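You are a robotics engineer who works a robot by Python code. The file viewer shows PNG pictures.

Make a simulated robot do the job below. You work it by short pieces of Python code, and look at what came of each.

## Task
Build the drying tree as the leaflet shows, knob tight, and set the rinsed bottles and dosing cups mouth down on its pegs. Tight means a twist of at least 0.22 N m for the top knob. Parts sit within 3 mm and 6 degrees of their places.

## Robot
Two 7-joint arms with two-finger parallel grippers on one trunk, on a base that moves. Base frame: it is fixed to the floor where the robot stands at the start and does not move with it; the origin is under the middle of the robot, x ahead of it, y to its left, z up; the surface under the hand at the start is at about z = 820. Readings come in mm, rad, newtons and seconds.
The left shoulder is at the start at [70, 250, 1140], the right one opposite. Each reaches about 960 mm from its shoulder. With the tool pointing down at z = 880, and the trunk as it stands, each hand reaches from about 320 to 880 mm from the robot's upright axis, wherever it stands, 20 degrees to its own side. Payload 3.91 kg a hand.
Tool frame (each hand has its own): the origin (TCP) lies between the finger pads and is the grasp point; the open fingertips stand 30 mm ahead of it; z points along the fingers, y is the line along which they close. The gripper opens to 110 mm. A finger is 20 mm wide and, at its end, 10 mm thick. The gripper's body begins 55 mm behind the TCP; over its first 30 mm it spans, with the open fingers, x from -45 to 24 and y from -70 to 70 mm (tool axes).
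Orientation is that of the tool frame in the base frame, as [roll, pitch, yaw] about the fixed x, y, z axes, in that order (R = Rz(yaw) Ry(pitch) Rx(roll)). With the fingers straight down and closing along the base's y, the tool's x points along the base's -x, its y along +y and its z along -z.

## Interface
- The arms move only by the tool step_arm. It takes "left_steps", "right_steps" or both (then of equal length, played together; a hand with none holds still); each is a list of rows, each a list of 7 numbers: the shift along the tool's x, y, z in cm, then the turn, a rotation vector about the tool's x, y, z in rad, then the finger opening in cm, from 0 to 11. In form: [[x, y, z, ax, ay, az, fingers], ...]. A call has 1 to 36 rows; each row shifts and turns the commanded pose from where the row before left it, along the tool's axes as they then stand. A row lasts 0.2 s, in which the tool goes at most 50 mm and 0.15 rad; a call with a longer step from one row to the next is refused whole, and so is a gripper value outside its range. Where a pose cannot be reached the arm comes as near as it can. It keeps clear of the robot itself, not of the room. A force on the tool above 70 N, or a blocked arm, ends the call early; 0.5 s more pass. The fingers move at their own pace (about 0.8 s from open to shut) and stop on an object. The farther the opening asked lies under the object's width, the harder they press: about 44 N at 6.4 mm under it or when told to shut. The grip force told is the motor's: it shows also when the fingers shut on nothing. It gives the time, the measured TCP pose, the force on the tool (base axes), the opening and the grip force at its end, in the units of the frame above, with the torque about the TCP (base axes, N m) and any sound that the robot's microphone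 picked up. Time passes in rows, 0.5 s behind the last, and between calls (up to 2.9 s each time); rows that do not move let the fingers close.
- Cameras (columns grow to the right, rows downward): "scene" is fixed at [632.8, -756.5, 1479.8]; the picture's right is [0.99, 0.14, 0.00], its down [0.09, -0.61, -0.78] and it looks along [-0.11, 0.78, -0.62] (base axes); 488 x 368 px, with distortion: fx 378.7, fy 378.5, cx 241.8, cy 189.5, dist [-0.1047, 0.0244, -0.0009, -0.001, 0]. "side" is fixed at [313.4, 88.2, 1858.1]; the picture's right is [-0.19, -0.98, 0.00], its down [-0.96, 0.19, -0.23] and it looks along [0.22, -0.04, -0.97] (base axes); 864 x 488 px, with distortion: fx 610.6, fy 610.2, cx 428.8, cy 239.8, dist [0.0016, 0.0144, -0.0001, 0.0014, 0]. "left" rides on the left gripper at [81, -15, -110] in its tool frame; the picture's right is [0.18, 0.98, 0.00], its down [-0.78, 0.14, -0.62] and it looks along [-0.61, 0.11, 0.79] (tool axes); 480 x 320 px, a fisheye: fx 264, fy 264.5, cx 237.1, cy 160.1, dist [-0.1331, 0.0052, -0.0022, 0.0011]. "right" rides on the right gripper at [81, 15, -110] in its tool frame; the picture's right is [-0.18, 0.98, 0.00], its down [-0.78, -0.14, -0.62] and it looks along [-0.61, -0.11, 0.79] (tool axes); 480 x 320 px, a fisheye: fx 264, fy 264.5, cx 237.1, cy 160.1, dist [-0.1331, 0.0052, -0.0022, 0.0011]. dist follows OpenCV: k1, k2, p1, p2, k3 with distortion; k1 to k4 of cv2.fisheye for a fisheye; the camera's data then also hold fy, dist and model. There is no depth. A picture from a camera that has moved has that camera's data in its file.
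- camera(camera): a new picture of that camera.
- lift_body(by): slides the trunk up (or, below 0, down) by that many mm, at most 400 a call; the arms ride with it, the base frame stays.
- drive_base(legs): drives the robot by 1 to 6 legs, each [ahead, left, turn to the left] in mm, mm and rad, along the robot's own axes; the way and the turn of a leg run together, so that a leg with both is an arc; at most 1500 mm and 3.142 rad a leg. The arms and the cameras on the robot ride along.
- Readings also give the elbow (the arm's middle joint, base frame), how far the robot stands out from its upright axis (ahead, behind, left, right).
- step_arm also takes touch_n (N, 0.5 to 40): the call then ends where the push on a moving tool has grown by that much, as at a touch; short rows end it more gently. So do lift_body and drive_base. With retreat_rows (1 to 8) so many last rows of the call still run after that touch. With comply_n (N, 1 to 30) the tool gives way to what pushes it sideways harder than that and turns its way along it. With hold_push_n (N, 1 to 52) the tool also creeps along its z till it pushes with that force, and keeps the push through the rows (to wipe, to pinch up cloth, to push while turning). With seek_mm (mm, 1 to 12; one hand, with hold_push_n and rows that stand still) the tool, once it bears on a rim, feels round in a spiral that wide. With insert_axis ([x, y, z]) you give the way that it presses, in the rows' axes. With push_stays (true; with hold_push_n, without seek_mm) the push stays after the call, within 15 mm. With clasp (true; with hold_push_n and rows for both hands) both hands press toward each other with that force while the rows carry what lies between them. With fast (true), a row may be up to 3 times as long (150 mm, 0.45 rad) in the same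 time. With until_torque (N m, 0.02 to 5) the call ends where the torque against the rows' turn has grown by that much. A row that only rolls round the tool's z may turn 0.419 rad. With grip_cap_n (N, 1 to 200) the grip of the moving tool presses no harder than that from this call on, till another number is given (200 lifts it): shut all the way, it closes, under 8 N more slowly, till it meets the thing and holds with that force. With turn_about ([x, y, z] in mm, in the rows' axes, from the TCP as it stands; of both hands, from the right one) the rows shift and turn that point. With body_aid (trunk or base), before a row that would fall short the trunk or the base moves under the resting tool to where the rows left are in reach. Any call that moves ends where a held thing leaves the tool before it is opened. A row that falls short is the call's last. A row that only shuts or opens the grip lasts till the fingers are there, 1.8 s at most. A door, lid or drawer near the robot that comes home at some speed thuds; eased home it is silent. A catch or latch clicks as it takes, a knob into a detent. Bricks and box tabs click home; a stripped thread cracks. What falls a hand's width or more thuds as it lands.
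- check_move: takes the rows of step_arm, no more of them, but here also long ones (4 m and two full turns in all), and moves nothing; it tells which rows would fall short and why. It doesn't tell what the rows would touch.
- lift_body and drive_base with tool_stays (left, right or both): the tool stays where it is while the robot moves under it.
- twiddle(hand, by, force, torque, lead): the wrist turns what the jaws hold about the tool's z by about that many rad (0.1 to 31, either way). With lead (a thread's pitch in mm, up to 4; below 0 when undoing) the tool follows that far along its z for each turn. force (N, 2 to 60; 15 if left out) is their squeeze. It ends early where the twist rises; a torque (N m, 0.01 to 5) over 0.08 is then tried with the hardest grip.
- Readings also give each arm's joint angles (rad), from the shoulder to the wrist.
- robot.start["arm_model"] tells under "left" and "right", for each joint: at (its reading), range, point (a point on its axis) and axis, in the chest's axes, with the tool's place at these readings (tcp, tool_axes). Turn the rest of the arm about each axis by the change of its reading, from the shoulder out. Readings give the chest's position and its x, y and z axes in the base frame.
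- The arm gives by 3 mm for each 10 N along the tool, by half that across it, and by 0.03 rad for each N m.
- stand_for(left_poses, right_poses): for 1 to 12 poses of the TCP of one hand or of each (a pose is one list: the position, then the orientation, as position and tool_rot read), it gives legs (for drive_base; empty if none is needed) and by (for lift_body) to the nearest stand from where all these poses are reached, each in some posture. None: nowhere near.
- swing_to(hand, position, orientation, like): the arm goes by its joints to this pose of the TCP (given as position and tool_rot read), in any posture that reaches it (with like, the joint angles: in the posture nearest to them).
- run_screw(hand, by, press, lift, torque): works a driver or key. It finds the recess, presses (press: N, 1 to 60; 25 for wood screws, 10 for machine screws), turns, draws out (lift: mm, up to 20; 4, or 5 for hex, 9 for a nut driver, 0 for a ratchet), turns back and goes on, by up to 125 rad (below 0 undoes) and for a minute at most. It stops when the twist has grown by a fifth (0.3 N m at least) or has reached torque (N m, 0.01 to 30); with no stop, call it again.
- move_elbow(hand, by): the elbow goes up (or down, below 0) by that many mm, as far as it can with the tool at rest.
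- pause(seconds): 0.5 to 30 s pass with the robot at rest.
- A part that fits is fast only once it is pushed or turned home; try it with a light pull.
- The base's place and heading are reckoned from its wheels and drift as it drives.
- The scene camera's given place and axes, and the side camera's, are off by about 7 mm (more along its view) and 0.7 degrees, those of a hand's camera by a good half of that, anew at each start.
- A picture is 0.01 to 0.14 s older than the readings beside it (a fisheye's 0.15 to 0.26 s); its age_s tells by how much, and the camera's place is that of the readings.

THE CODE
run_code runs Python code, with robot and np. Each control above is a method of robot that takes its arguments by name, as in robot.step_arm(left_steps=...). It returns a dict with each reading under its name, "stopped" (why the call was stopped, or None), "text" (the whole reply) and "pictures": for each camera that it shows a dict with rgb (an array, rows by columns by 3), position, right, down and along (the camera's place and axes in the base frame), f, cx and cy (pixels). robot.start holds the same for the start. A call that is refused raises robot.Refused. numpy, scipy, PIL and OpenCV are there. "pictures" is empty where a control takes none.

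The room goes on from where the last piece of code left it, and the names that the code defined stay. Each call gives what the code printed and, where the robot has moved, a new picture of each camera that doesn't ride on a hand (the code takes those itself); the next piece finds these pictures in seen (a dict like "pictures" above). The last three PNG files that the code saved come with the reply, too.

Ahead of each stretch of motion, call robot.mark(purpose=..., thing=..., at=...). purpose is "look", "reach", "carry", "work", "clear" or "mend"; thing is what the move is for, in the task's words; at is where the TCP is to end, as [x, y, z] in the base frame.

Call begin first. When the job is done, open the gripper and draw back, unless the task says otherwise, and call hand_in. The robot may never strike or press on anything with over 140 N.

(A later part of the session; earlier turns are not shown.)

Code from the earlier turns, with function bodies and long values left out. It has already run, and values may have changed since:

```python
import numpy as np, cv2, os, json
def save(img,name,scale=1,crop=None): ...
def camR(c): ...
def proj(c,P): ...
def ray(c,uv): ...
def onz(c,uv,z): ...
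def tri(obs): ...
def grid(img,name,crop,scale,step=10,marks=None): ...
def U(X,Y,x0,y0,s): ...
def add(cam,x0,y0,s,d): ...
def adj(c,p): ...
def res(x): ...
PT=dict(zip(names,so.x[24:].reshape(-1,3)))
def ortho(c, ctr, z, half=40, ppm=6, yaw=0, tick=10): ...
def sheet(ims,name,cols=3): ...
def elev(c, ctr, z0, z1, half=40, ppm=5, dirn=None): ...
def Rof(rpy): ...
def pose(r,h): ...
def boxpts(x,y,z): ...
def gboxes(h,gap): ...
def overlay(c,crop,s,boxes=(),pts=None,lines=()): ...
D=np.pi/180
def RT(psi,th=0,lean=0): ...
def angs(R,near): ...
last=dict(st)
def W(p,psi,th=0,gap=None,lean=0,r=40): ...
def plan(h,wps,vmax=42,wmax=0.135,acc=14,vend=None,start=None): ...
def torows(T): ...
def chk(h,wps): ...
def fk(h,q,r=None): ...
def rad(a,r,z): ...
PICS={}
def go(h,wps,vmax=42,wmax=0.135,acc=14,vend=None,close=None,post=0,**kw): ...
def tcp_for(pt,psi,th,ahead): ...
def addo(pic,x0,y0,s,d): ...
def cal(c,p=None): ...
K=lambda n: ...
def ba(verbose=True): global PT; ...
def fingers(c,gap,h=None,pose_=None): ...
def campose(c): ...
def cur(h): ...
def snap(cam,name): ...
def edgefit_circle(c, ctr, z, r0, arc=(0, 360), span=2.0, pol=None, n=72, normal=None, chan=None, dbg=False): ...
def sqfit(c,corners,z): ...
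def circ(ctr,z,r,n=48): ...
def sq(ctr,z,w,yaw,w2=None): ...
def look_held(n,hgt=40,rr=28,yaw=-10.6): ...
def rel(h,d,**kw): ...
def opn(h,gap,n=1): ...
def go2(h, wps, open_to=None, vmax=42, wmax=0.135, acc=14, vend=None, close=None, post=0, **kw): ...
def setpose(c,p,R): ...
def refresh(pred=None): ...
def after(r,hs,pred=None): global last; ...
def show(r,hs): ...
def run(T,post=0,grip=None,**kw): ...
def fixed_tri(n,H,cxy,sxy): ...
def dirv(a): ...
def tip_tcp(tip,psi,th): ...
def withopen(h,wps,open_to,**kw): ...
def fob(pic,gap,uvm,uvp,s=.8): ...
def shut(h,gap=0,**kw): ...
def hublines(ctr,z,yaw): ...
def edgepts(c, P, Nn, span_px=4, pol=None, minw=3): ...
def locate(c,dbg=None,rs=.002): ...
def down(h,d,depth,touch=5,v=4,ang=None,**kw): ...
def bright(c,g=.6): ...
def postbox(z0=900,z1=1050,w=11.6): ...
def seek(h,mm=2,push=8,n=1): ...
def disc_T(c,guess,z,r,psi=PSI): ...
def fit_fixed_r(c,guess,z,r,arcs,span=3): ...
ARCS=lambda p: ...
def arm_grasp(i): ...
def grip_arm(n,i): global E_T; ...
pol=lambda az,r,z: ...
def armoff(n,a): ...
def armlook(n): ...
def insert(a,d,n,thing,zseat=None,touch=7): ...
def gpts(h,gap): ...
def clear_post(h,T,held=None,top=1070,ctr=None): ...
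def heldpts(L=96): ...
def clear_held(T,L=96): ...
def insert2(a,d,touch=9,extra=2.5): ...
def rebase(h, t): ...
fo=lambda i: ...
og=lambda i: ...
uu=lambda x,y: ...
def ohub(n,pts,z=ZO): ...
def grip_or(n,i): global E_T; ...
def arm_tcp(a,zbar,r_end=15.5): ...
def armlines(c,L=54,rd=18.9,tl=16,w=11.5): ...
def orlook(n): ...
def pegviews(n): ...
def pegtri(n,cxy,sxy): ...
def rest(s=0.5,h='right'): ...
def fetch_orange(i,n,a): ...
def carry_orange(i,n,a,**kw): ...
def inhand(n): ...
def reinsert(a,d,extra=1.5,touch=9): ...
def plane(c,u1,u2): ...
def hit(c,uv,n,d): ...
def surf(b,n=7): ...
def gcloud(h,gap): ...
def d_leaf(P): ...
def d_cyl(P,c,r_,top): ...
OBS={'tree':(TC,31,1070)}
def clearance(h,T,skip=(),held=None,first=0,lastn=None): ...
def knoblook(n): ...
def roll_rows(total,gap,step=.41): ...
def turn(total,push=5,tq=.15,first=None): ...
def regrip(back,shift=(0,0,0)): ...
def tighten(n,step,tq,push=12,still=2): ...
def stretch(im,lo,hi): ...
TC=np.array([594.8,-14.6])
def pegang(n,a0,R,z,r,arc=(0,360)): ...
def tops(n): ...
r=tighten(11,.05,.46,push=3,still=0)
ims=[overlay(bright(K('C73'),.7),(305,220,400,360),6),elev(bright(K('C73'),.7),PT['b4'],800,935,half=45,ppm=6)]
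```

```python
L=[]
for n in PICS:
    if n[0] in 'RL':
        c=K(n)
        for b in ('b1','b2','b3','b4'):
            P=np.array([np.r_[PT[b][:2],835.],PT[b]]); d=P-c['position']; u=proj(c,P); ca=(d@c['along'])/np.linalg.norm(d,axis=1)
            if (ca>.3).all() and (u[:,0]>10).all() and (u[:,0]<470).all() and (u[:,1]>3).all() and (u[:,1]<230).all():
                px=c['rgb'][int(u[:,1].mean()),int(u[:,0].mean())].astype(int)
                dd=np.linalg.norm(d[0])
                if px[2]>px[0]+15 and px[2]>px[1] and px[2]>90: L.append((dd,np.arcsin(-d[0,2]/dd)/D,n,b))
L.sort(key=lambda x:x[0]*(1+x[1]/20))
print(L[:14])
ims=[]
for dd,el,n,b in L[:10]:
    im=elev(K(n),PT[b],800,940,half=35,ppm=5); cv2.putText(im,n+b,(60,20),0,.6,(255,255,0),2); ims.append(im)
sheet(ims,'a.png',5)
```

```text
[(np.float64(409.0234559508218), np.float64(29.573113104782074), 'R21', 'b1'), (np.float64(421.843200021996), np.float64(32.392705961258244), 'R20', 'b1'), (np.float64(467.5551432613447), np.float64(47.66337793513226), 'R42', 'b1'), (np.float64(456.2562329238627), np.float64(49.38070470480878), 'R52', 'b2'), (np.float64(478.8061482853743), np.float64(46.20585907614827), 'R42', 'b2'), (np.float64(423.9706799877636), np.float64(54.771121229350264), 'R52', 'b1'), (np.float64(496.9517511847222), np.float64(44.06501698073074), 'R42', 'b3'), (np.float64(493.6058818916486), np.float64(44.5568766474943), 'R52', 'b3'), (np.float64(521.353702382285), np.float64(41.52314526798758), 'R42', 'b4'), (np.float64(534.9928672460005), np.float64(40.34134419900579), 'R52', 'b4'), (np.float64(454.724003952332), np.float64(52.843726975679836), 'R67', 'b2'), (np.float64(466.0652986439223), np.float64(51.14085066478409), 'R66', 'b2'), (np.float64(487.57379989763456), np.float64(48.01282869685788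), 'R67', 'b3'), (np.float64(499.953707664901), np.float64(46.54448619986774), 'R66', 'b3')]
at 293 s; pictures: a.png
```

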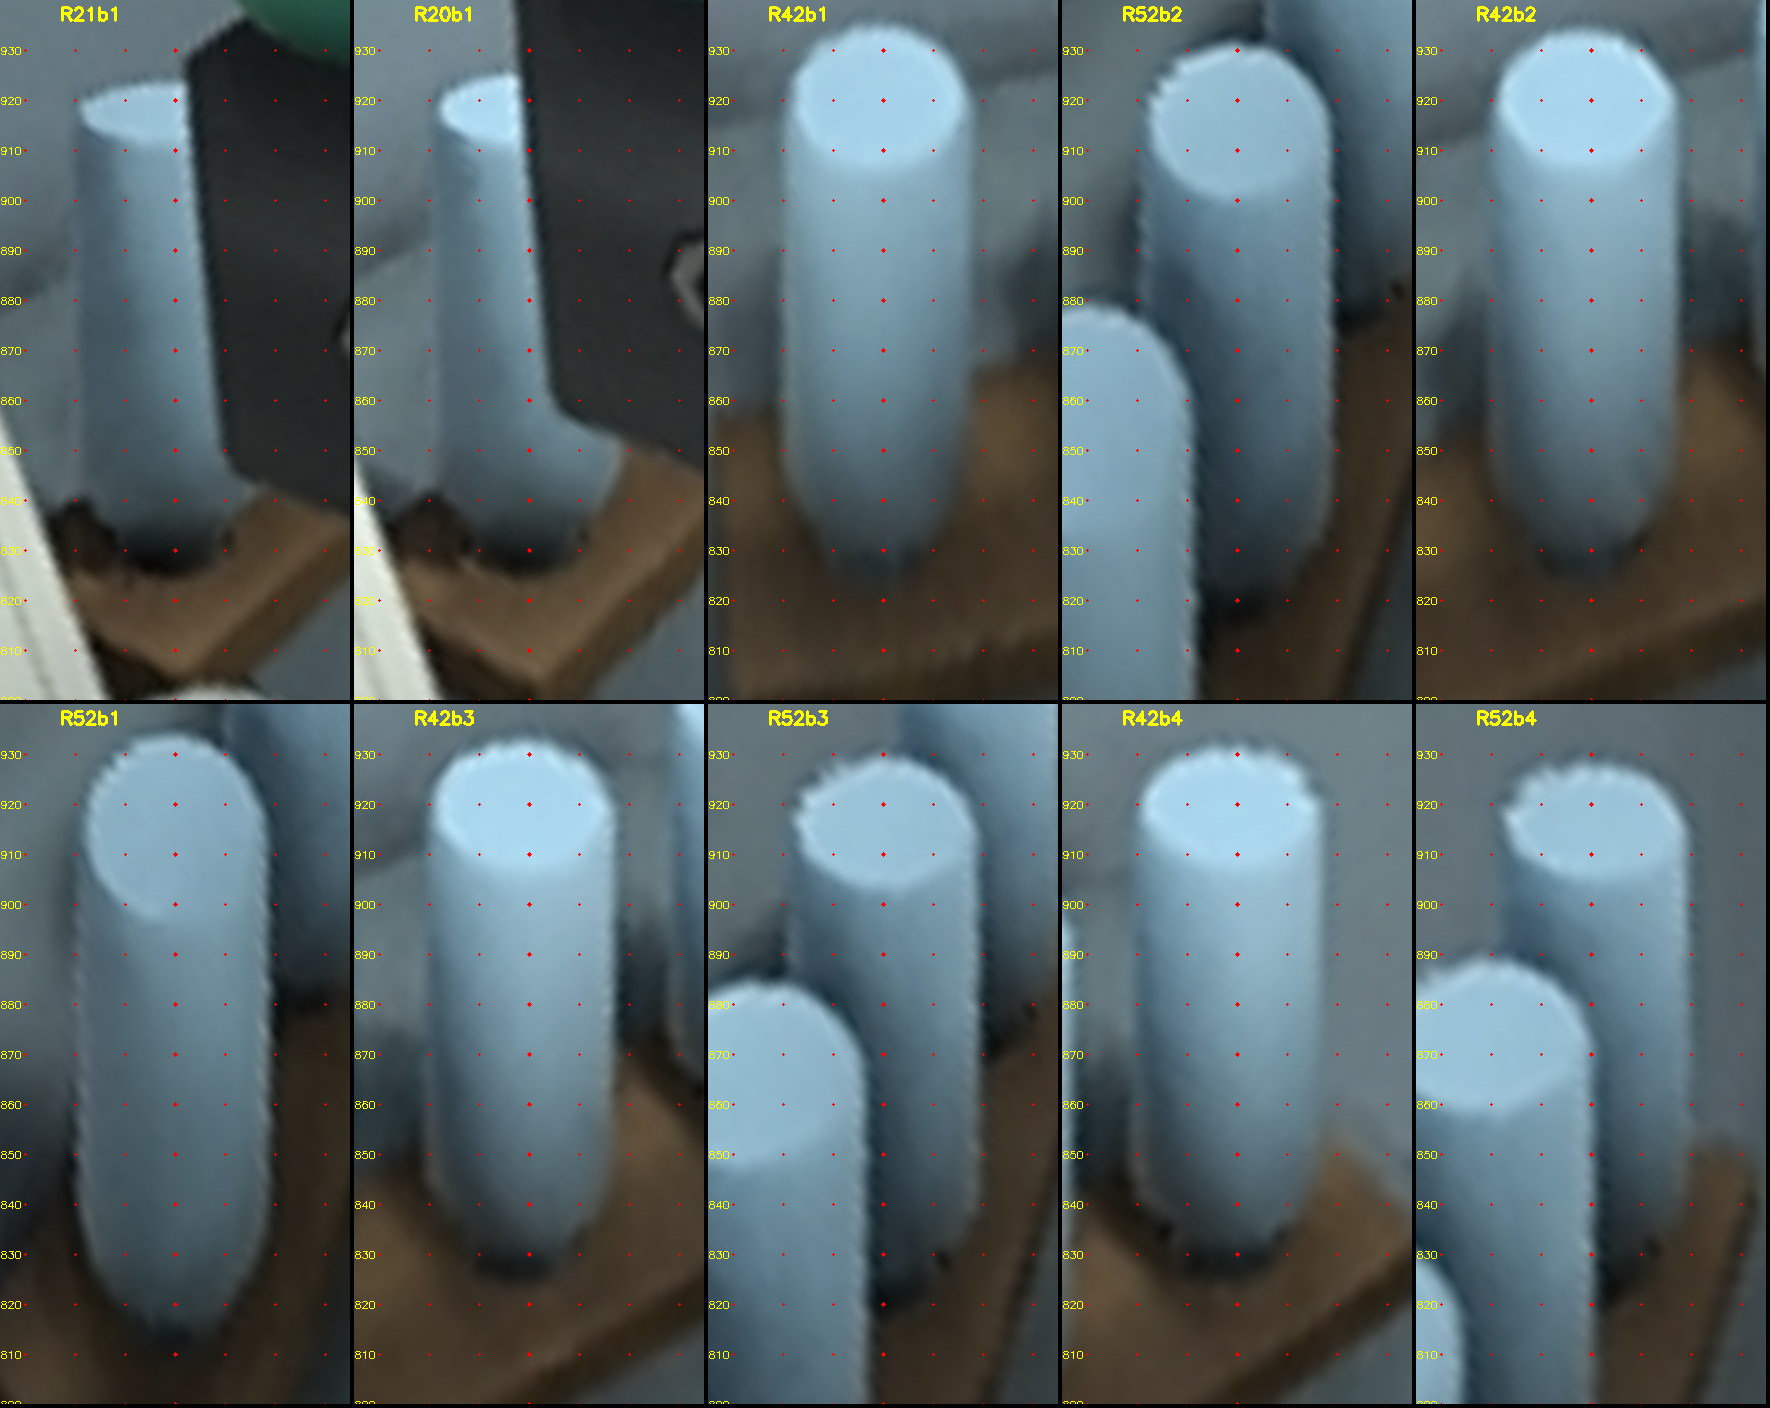

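```python
OBS['tree']=(np.r_[TC,0],31,1083)
for i in range(4):
    OBS['op%d'%i]=(np.r_[TC,0]+71.8*dirv(35+90*i),19,1074); OBS['gp%d'%i]=(np.r_[TC,0]+98.5*dirv(-10.7+90*i),14,966)
for b in ('b1','b2','b3','b4'):
    print(b,edgefit_circle(K('C73'),PT[b],919.3,18,span=4))
wR=[W([596,-14.5,1140],-30,0,50,r=25),W([735,-150,1120],-60,0,50,r=80),W(np.r_[PT['b1'][:2],969],-70,0,50)]
TR=withopen('right',wR,50,vend=8); print(len(TR),clearance('right',TR,first=3)); print(chk('right',wR)['text'])
pl=cur('left')[:3]+dirv(37)*3.5+dirv(127)*.8
s=cur('left'); s[:3]=pl; s[6]=46
hA=tcp_for(np.r_[PT['cA'][:2],842+45],302,30,22)
wL=[W(pl+dirv(125.5)*70+[0,0,10],305,62,46,r=50),W(hA+[-20,10,80],302,38,46,r=60),W(hA,302,30,46)]
TL=plan('left',wL,start=s,vend=8); print(len(TL),clearance('left',TL,first=2)); print(chk('left',wL)['text'])
BOT=lambda d=12: np.vstack([circ((0,0),d+z,r_,16) for z,r_ in ((0,18.5),(20,18.5),(45,18.5),(69,18.5),(81,11),(89,11))])
for i,ps in ((1,-70),(1,-85),(2,-10.5),(3,79.5),(0,169.5),(0,150)):
    t=np.r_[OBS['gp%d'%i][0][:2],1010.5+12,ps,0,0,50]; print(i,ps,clearance('right',np.array([t+[0,0,60,0,0,0,0],t]),skip=('gp%d'%i,)))
```

```text
b1 (array([ 787.92, -185.35]), np.float64(17.008590167916477), np.float64(0.1977748340285892), np.int64(72))
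b2 (array([ 777.32, -244.24]), np.float64(17.226411409662443), np.float64(0.18766610100446712), np.int64(69))
b3 (array([ 766.05, -302.86]), np.float64(17.25868342357914), np.float64(0.22410224390435474), np.int64(71))
b4 (array([ 754.9 , -361.39]), np.float64(17.427943046259333), np.float64(0.2251577500853763), np.int64(65))
15 {'tree': 10.4, 'b1': 20.1, 'op0': 24.7, 'op3': 26.5, 'op2': 26.6}
every row is in reach
13 {'op1': 10.8, 'cA': 21.1, 'cB': 54.5, 'tree': 63.6, 'op2': 79.7}
every row is in reach
1 -70 {'op1': -4.7, 'op0': 23.4, 'tree': 29.7, 'op3': 69.0, 'op2': 74.6}
1 -85 {'op1': 3.0, 'op0': 16.3, 'tree': 40.3, 'op3': 69.4, 'op2': 74.9}
2 -10.5 {'op1': 5.6, 'op2': 6.3, 'tree': 42.1, 'op3': 69.0, 'op0': 79.0}
3 79.5 {'op2': 5.6, 'op3': 6.3, 'tree': 42.1, 'op0': 69.0, 'op1': 79.0}
0 169.5 {'op3': 5.6, 'op0': 6.3, 'tree': 42.1, 'op1': 69.0, 'op2': 79.0}
0 150 {'op3': -1.3, 'op0': 20.0, 'tree': 38.0, 'op1': 69.3, 'op2': 84.2}
at 293 s; pictures: scene, side
```

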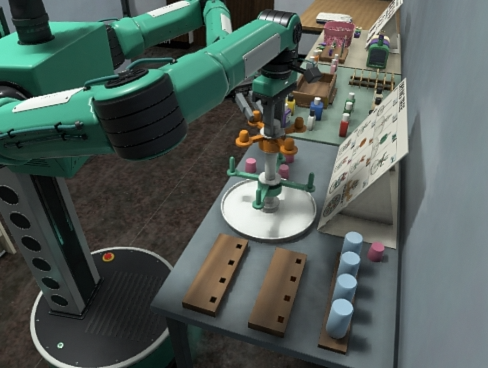

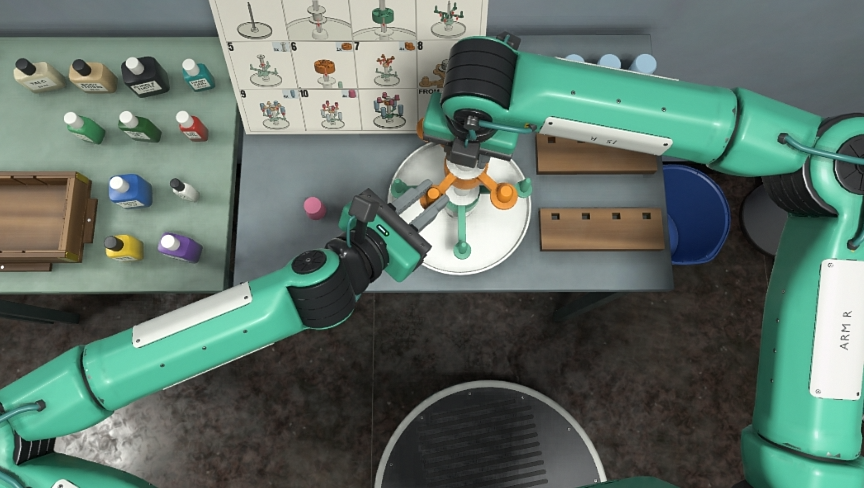

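```python
for i in range(4):
    OBS['op%d'%i]=(np.r_[TC,0]+71.8*dirv(35+90*i),10.5,1074); OBS['od%d'%i]=(np.r_[TC,0]+71.8*dirv(35+90*i),19.5,1052)
for i,ps in ((1,79.5),(2,169.5),(3,79.5),(0,169.5)):
    t=np.r_[OBS['gp%d'%i][0][:2],1010.5+11,ps,0,0,48]; print(i,ps,clearance('right',np.array([t+[0,0,60,0,0,0,0],t]),skip=('gp%d'%i,)))
for b,ps in (('b1',79.5),('b1',100),('b1',120),('b2',120),('b3',100),('b4',150)):
    t=np.r_[PT[b][:2],919.3+11,ps,0,0,48]; print(b,ps,clearance('right',np.array([t+[0,0,60,0,0,0,0],t]),skip=(b,)))
wR=[W([596,-14.5,1145],-26,0,50,r=25),W([725,-150,1130],55,0,50,r=80),W(np.r_[PT['b1'][:2],969],110,0,48)]
TR=withopen('right',wR,50,vend=8,wmax=.2,vmax=50); print(len(TR),clearance('right',TR,first=4)); print(chk('right',wR)['text'])
```

```text
1 79.5 {'op0': 13.2, 'op1': 13.9, 'od0': 16.3, 'od1': 17.5, 'tree': 22.5}
2 169.5 {'op1': 13.2, 'op2': 13.9, 'od1': 16.3, 'od2': 17.5, 'tree': 22.5}
3 79.5 {'op2': 13.2, 'op3': 13.9, 'od2': 16.3, 'od3': 17.5, 'tree': 41.1}
0 169.5 {'op3': 13.2, 'op0': 13.9, 'od3': 16.3, 'od0': 17.5, 'tree': 41.1}
b1 79.5 {'leaf': 9.2, 'b2': 36.3, 'wall': 43.3, 'cD': 57.7, 'b3': 89.7}
b1 100 {'b2': 27.5, 'leaf': 35.0, 'wall': 39.3, 'cD': 54.1, 'b3': 81.9}
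b1 120 {'b2': 17.1, 'leaf': 31.7, 'wall': 44.5, 'cD': 54.6, 'b3': 67.8}
b2 120 {'b3': 17.0, 'b1': 17.1, 'wall': 44.4, 'b4': 67.7, 'cD': 89.7}
b3 100 {'b2': 27.4, 'b4': 27.4, 'wall': 39.2, 'b1': 81.9, 'leaf': 116.4}
b4 150 {'b3': 4.8, 'wall': 55.3, 'b2': 56.2, 'b1': 108.2, 'od3': 194.3}
20 {'b1': 19.8, 'tree': 27.3, 'b2': 29.8, 'op3': 31.4, 'leaf': 39.2}
every row is in reach
at 293 s; pictures: scene, side
```

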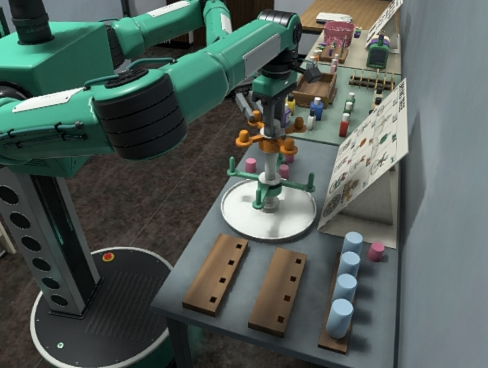

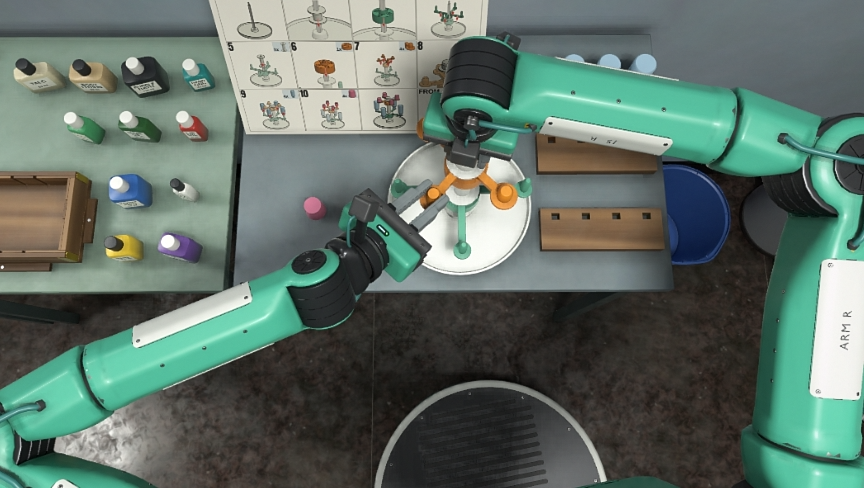

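```python
robot.mark(purpose='reach',thing='first bottle',at=[787,-186,969])
s0=cur('left'); s1=s0.copy(); s1[:3]=(s0[:3]+pl)/2; s2=s0.copy(); s2[:3]=pl
TLL=np.vstack([s0,s1,s2,s2,TL])
wR[-1]=W(np.r_[PT['b1'][:2],969],105,0,48)
TR=withopen('right',wR,50,vend=8,wmax=.2,vmax=50)
r=run({'left':TLL,'right':TR},post=2,fast=True)
snap('right','R74'); snap('left','L74'); snap('side','S74'); snap('scene','C74')
for n in ('R74',):
    for b in ('b1','b2'): print(b,edgefit_circle(K(n),PT[b],919.3,17.5,span=4))
print([pegang('S74',a,71.5,1051,19,(a-90,a+90)) for a in (35,125,215,305)])
print([pegang('S74',a,98.5,921.5,14,(a-100,a+100)) for a in (-10,79.5,169.5,259.5)])
sheet([overlay(K('R74'),(100,0,380,220),3,lines=[circ(PT[b],919.3,17.5) for b in ('b1','b2')]),overlay(K('S74'),(380,100,545,285),4),overlay(K('L74'),(100,0,380,220),3,lines=[circ(PT[b],854,14) for b in ('cA','cB','cC')]),overlay(K('C74'),(210,100,330,250),5)],'a.png',2)
```

```text
rows 20
left p [629.69 241.66 905.71] (read [628.8, 241.9, 905.6] ) ang [302.02  30.    -0.08] gap 45.9 grip 0.0 F [0.0, 0.1, 0.0] T [0.03, -0.03, 0.0] q [ 1.85  0.92 -2.14  1.79 -1.31  0.69 -0.3 ] elb [319.7, 559.5, 1205.0]
right p [ 788.14 -185.53  969.73] (read [789.2, -185.1, 969.0] ) ang [105.33  -0.1   -0.09] gap 48.7 grip 0.1 F [-0.3, 0.4, -0.2] T [0.02, 0.01, -0.02] q [ 1.61  0.32 -1.59  0.86 -1.54  1.58 -1.31] elb [456.8, -356.6, 1158.8]
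t 296.7 []
 err [-0.2   0.08 -0.34  0.02  0.   -0.08]
 err [ 1.21  0.39  0.73  0.33 -0.1  -0.09]
b1 (array([ 785.56, -186.25]), np.float64(17.28449613079038), np.float64(0.3533780520002452), np.int64(65))
b2 (array([ 774.93, -243.99]), np.float64(16.93180441785068), np.float64(0.36606557126780004), np.int64(68))
[array([651.97,  24.97,  69.53,  34.69,  19.4 ,   0.22]), array([551.51,  41.55,  70.9 , 127.63,  19.36,   0.1 ]), array([ 535.97,  -55.22,   71.49, -145.37,   19.52,    0.12]), array([635.68, -74.86,  72.82, -55.85,  17.33,   0.23])]
[array([693.03, -32.87,  99.91, -10.54,  13.93,   0.2 ]), array([614.4 ,  81.69,  98.27,  78.5 ,  16.64,   0.25]), array([496.92,   3.81,  99.6 , 169.35,  13.88,   0.11]), array([ 576.96, -110.89,   97.93, -100.49,   14.54,    0.25])]
at 297 s; pictures: scene, side, a.png
```

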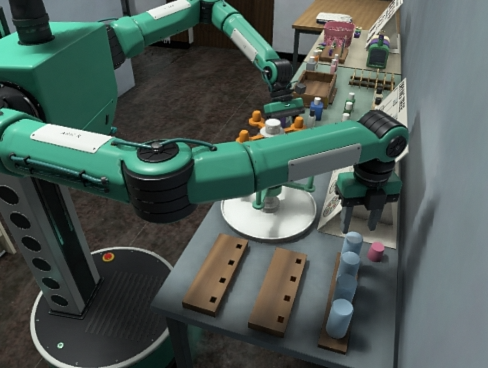

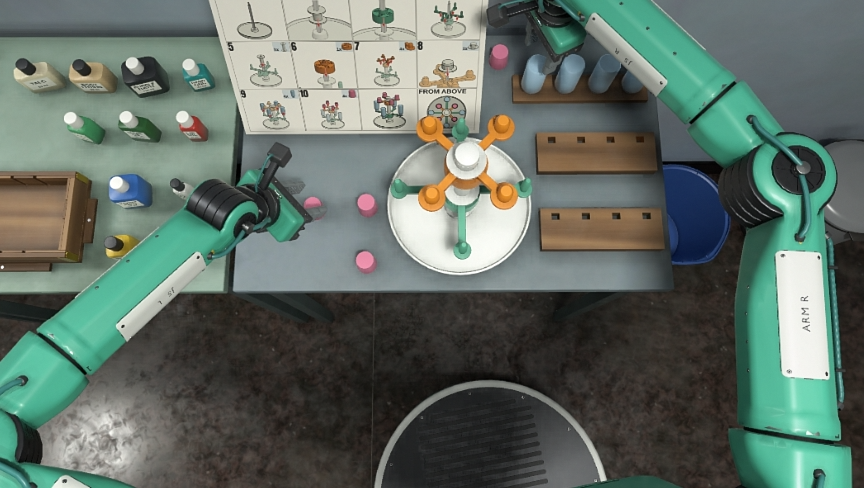

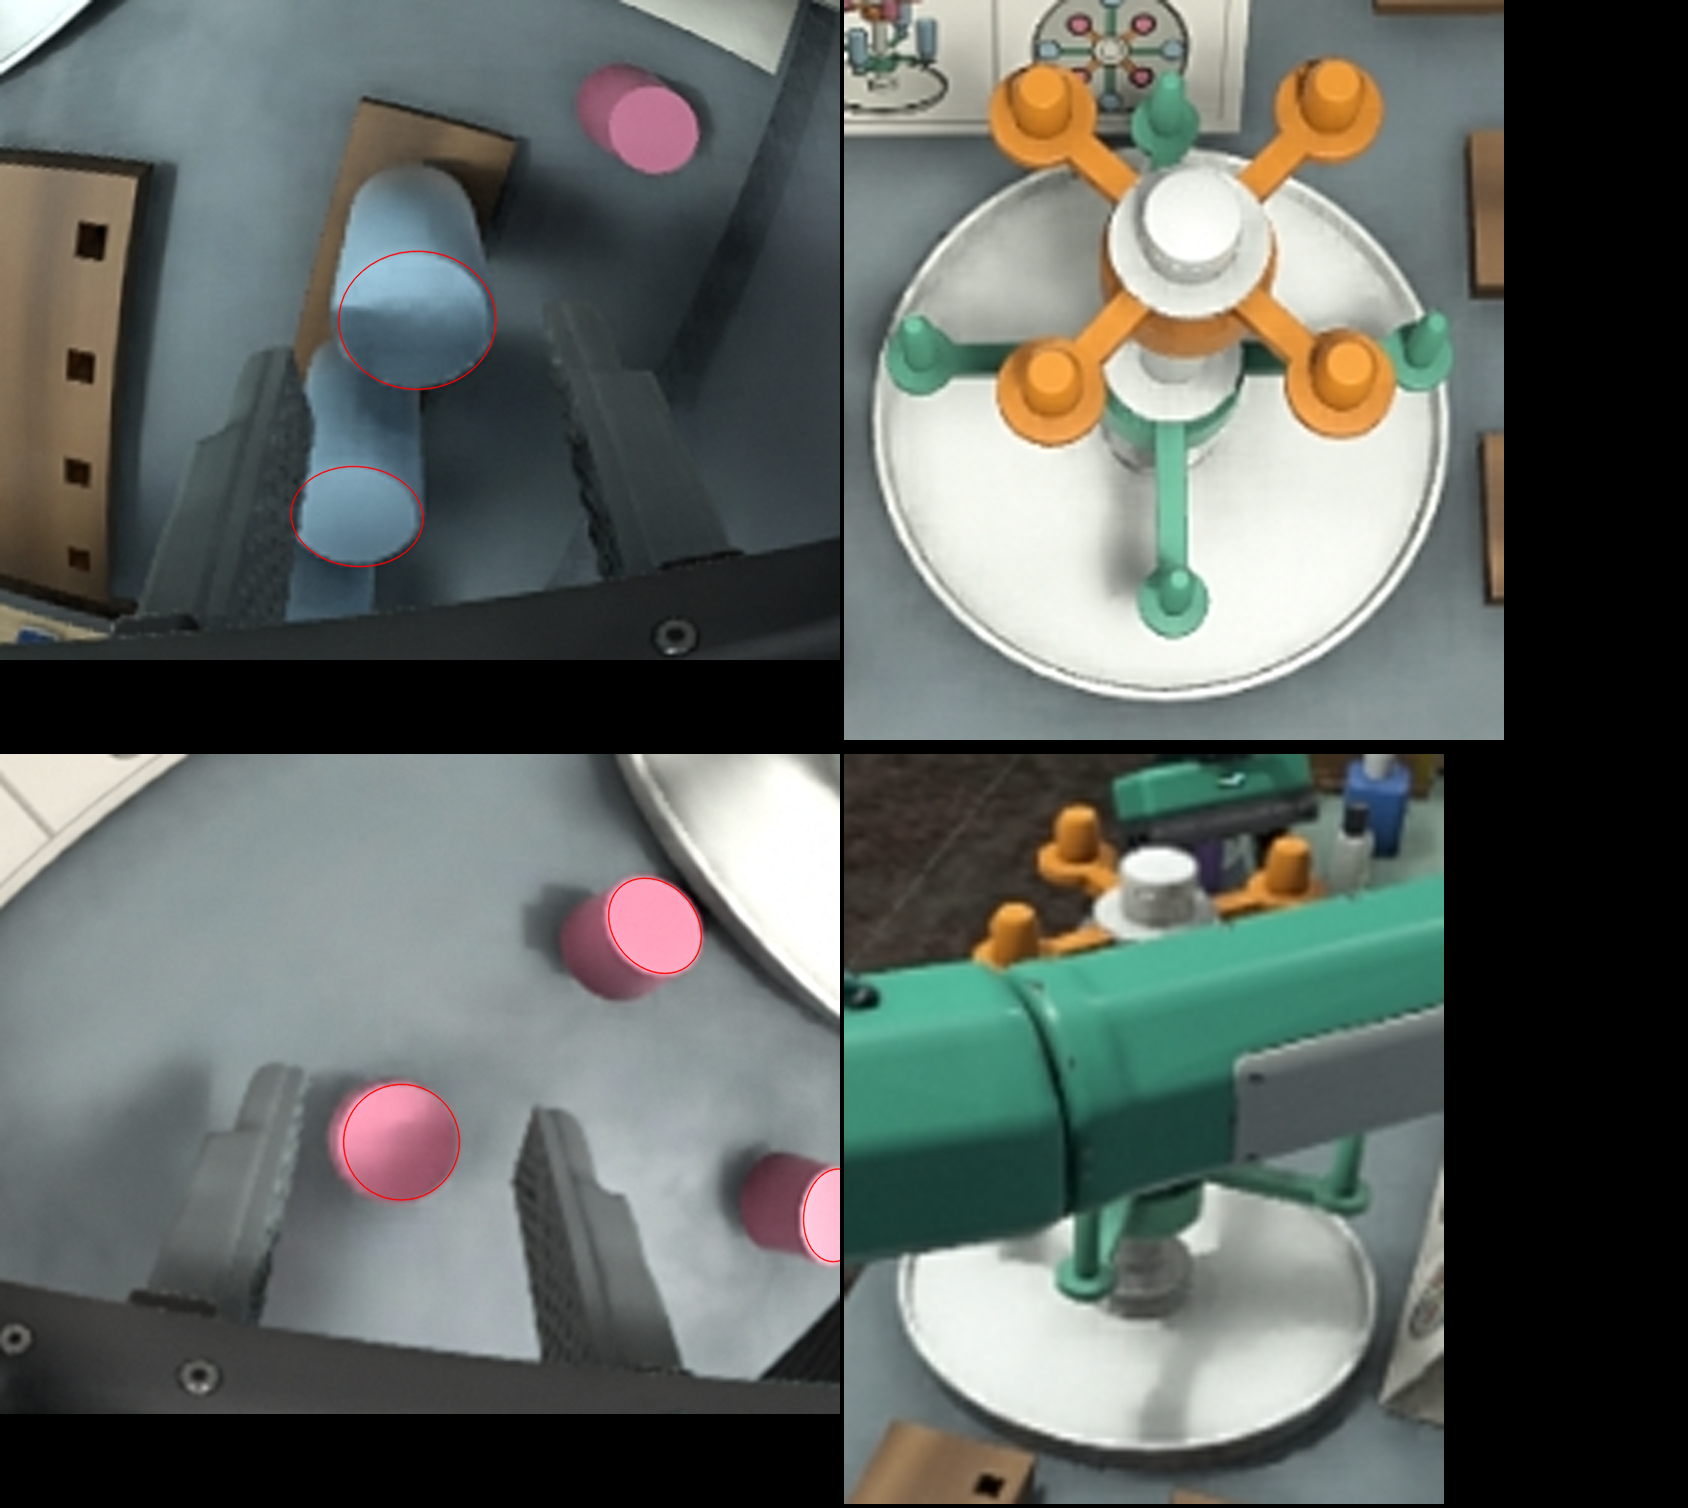

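```python
robot.mark(purpose='reach',thing='first bottle',at=[785.6,-186.2,930])
r=go('right',[W([785.8,-186.2,952],105,0,48,r=10),W([785.6,-186.2,929.5],105,0,46)],vend=6,close=20,grip_cap_n=16)
snap('right','R75'); snap('scene','C75'); snap('side','S75')
c=K('R75'); print(edgefit_circle(c,c['tp'],919.3,17.3,span=3), c['tp'])
sheet([overlay(c,(140,20,340,220),4,lines=[circ(c['tp'],919.3,17.5),circ(c['tp'],850,18.5)]),overlay(K('C75'),(320,200,400,300),8)],'a.png',2)
```

```text
rows 5
right p [ 786.16 -186.1   928.74] (read [787.0, -184.6, 928.2] ) ang [105.06  -0.03  -0.04] gap 37.1 grip 13.4 F [-0.4, -0.3, -0.2] T [-0.02, -0.02, 0.01] q [ 1.55  0.33 -1.6   0.87 -1.56  1.53 -1.29] elb [453.0, -360.7, 1135.2]
t 299.3 []
 err [ 0.56  0.1  -0.76  0.06 -0.03 -0.04]
(array([ 786.68, -186.05]), np.float64(16.986932203730973), np.float64(0.3165926695705501), np.int64(65)) [ 786.16 -186.1   928.74]
at 299 s; pictures: scene, side, a.png
```

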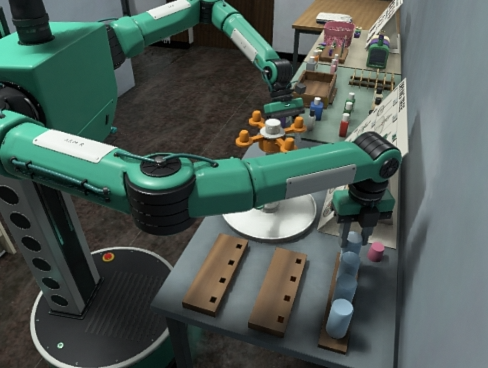

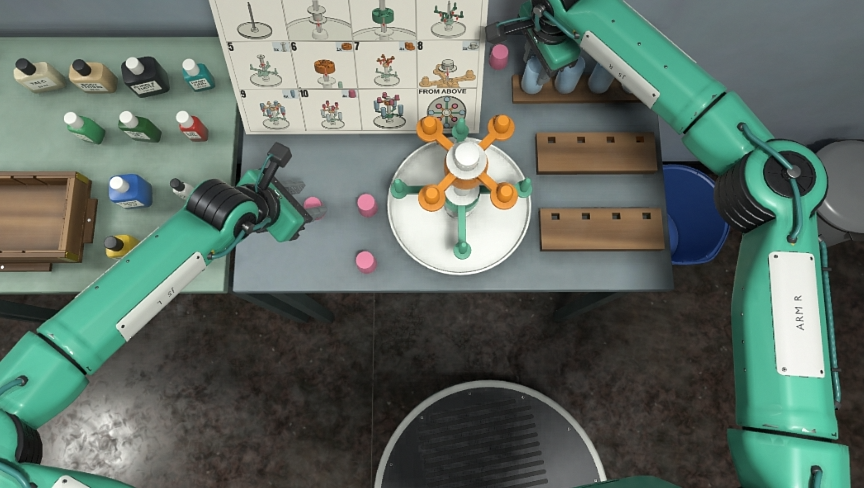

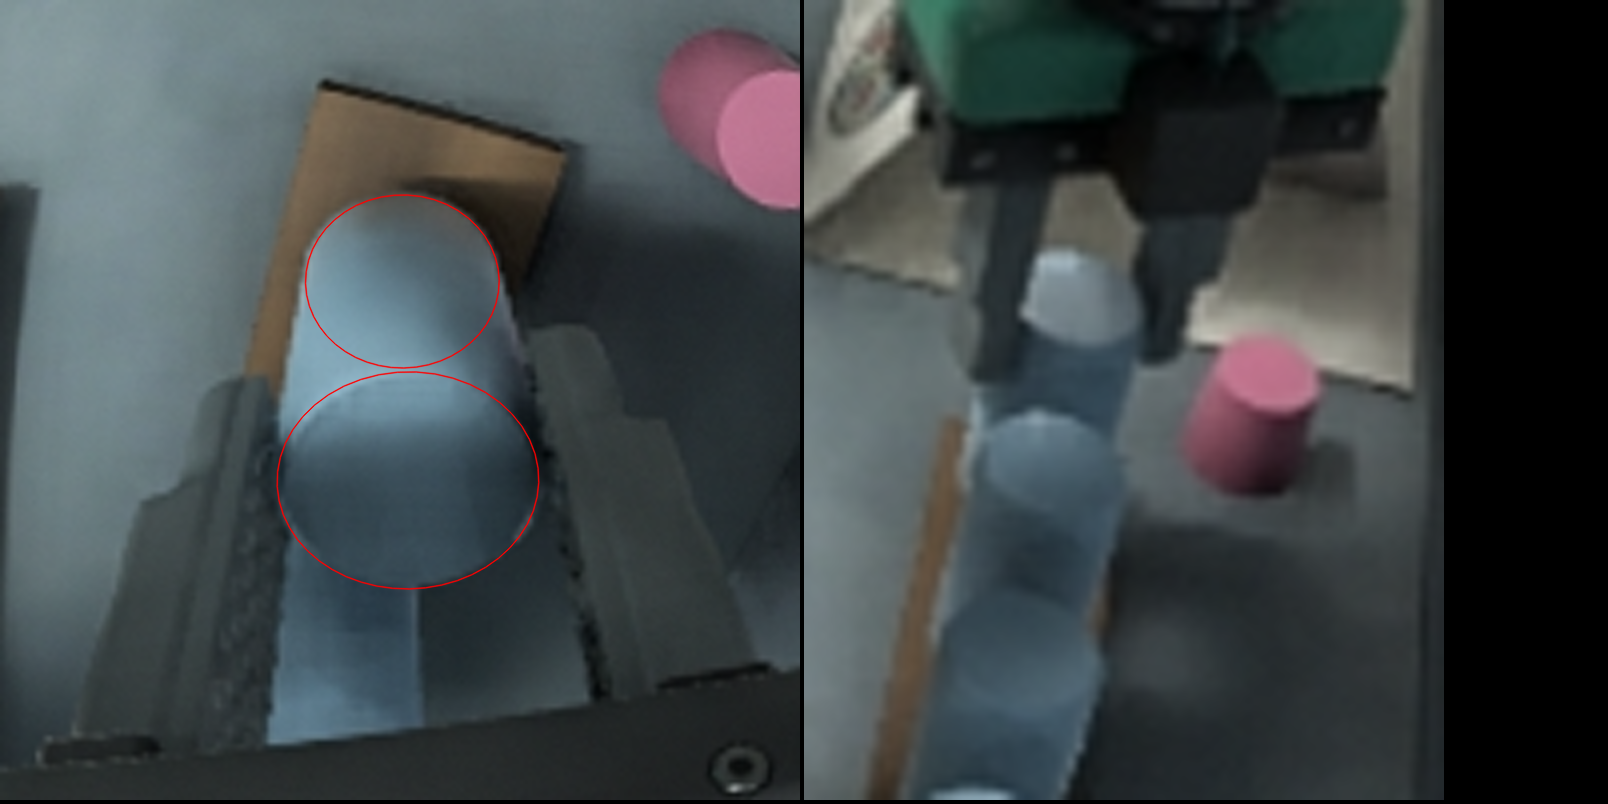

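```python
GP={0:np.array([693.0,-32.9]),1:np.array([613.2,82.3]),2:np.array([496.9,3.8]),3:np.array([577.0,-110.9])}
def pegl(p,c):
    v=np.array(p[:2])-c['position'][:2]; v/=np.linalg.norm(v); n=np.array([-v[1],v[0]])*5.5
    return [circ(p,921.5,14),circ(p,964,2.8),np.array([[*(p[:2]+n),921.5],[*(p[:2]+n),958]]),np.array([[*(p[:2]-n),921.5],[*(p[:2]-n),958]])]
def crop(c,P,w,px=440,**kw):
    u=proj(c,np.array([P],float))[0]; H,Wd=c['rgb'].shape[:2]; x0,y0=int(np.clip(u[0]-w,0,Wd-2*w)),int(np.clip(u[1]-w,0,H-2*w))
    return overlay(c,(x0,y0,x0+2*w,y0+2*w),px/(2*w),**kw)
ims=[]
for n,w in (('S75',16),('C73',18),('L73',32)):
    for i in range(4): ims.append(crop(K(n),[*GP[i],940],w,lines=pegl(GP[i],K(n))))
sheet(ims,'a.png',4)
```

```text
at 299 s; pictures: a.png
```

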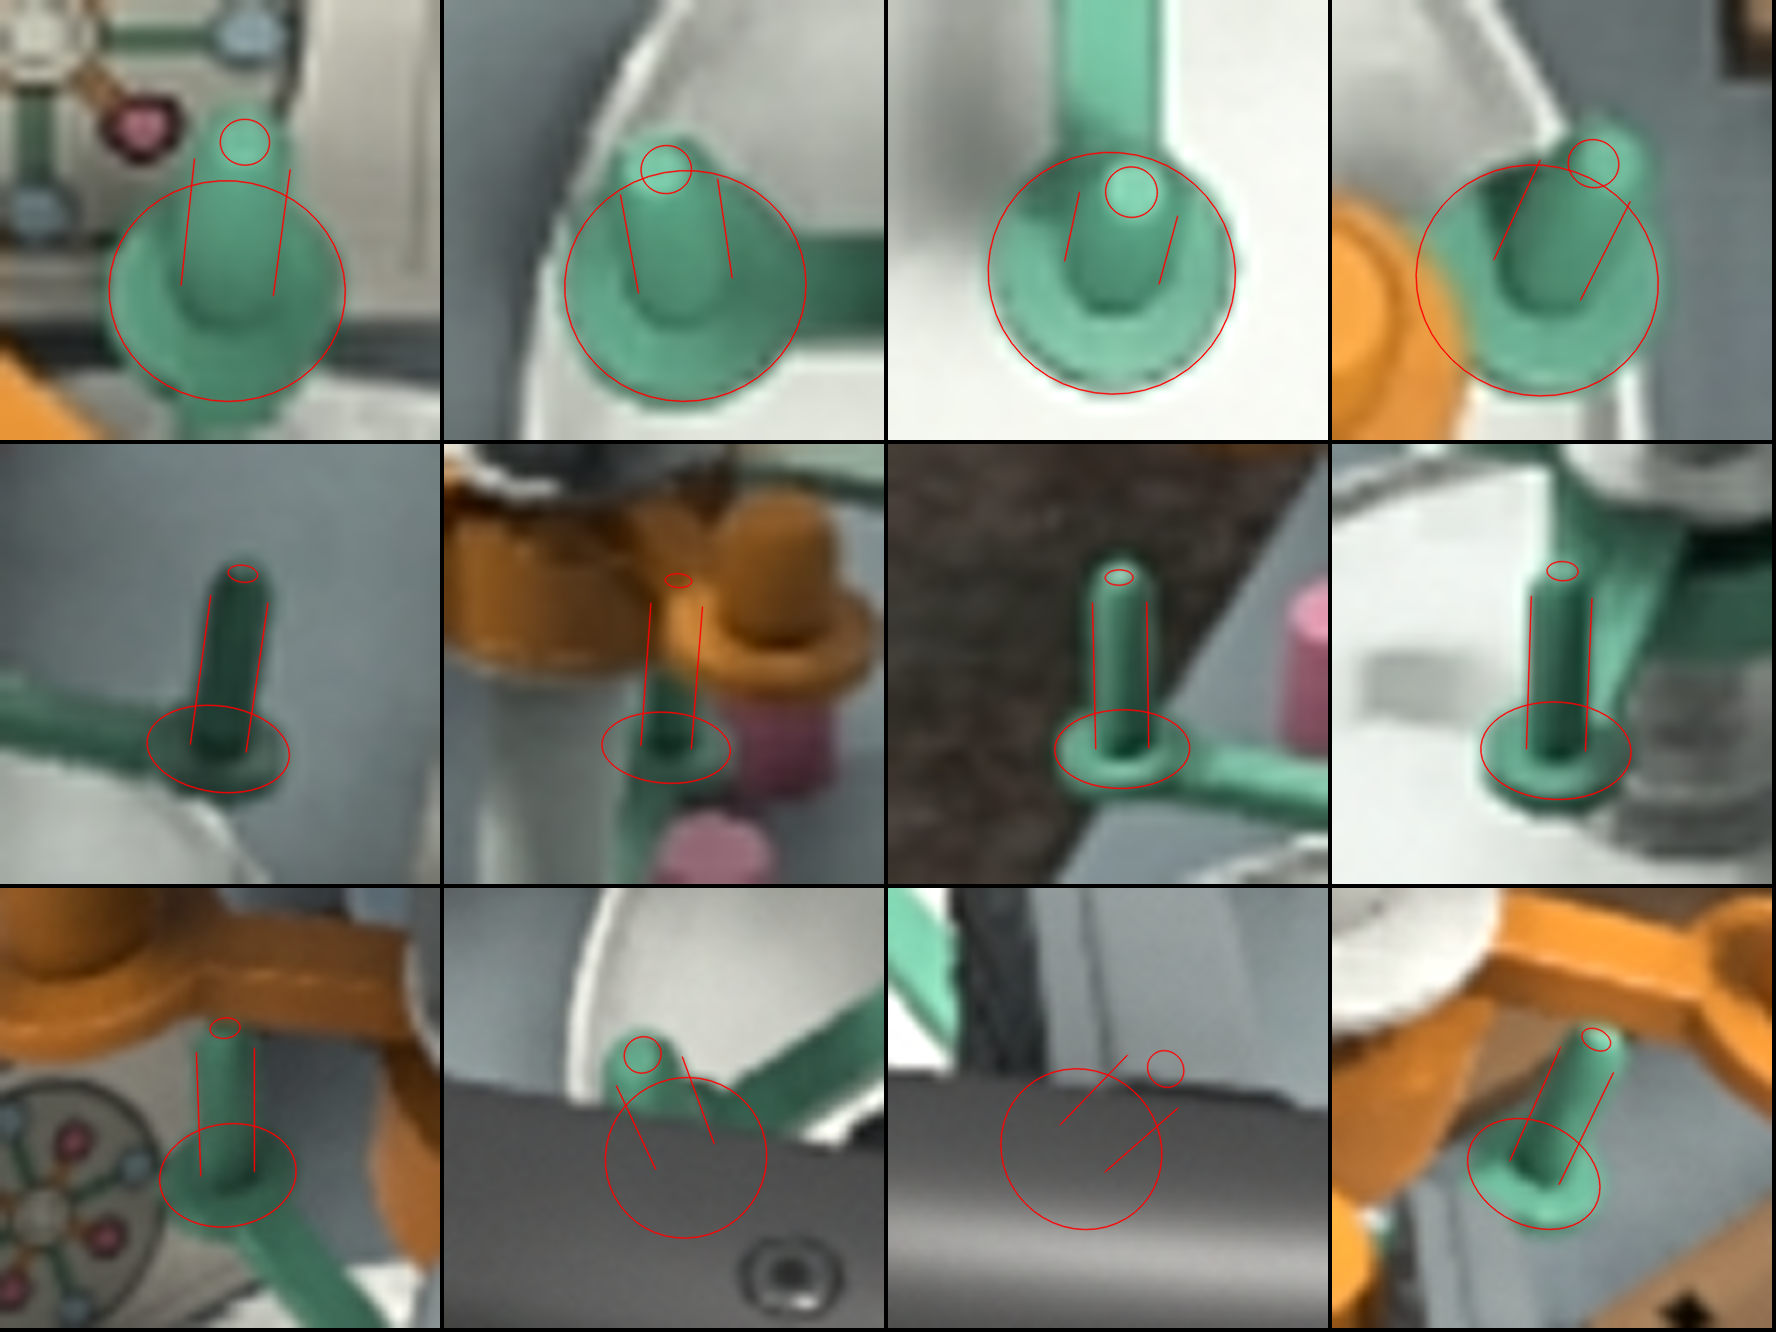

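```python
GP[1]=np.array([613.3,83.3]); GP[3]=np.array([576.9,-112.1])
p=cur('right')[:3]
wps=[W(p+[0,0,95],105,0,r=25),W([715,-115,1215],92,0,r=70),W([*GP[1],1215],79.5,0,r=55),W([*GP[1],1076],79.5,0)]
T=plan('right',wps,acc=11,vend=7); Tc=T.copy(); Tc[:,6]=37
print(len(T),clearance('right',Tc,skip=('b1',),held=BOT(9.5))); print(chk('right',wps)['text'])
cl=clearance('right',Tc,skip=('b1','gp1'),held=BOT(9.5))
if min(cl.values())>12:
    robot.mark(purpose='carry',thing='first bottle',at=[613.3,83.3,1020])
    r=run({'right':T},post=2); OBS.pop('b1')
    snap('right','R76'); snap('scene','C76'); snap('side','S76'); snap('left','L76')
    x=locate(K('R76'))
    c=K('R76'); b=c['tp']+x[:3]
    def botl(b,d=9.5): return [circ(b,b[2]-d,17.5),circ(b,b[2]-d-69,18.5),circ(b,b[2]-d-89,10.5)]
    sheet([crop(c,[*GP[1],960],60,800,lines=botl(c['tp'])+pegl(GP[1]-x[:2],c)),crop(K('C76'),[*GP[1],980],30,800,lines=botl(b)+pegl(GP[1],K('C76'))),crop(K('S76'),[*GP[1],980],40,800,lines=botl(b)+pegl(GP[1],K('S76'))),overlay(K('S76'),(480,20,680,120),4)],'a.png',2)
```

```text
21 {'gp1': 11.5, 'b2': 22.8, 'od0': 24.0, 'od1': 25.6, 'op0': 27.8}
every row is in reach
rows 22
right p [ 613.1    83.   1075.87] (read [614.7, 82.3, 1075.4] ) ang [79.56 -0.14  0.04] gap 37.1 grip 13.2 F [-0.5, 0.0, 0.4] T [-0.01, -0.02, -0.02] q [ 1.83  0.07 -1.62  1.27 -1.32  1.61 -0.19] elb [454.9, -254.5, 1246.6]
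t 303.7 []
 err [-0.2  -0.3  -0.13  0.06 -0.14  0.04]
locate [ 0.11 -1.29 -0.43] [-0.01 -0.42  0.  ] n 93 med 0.18610610290261398
at 304 s; pictures: scene, side, a.png
```

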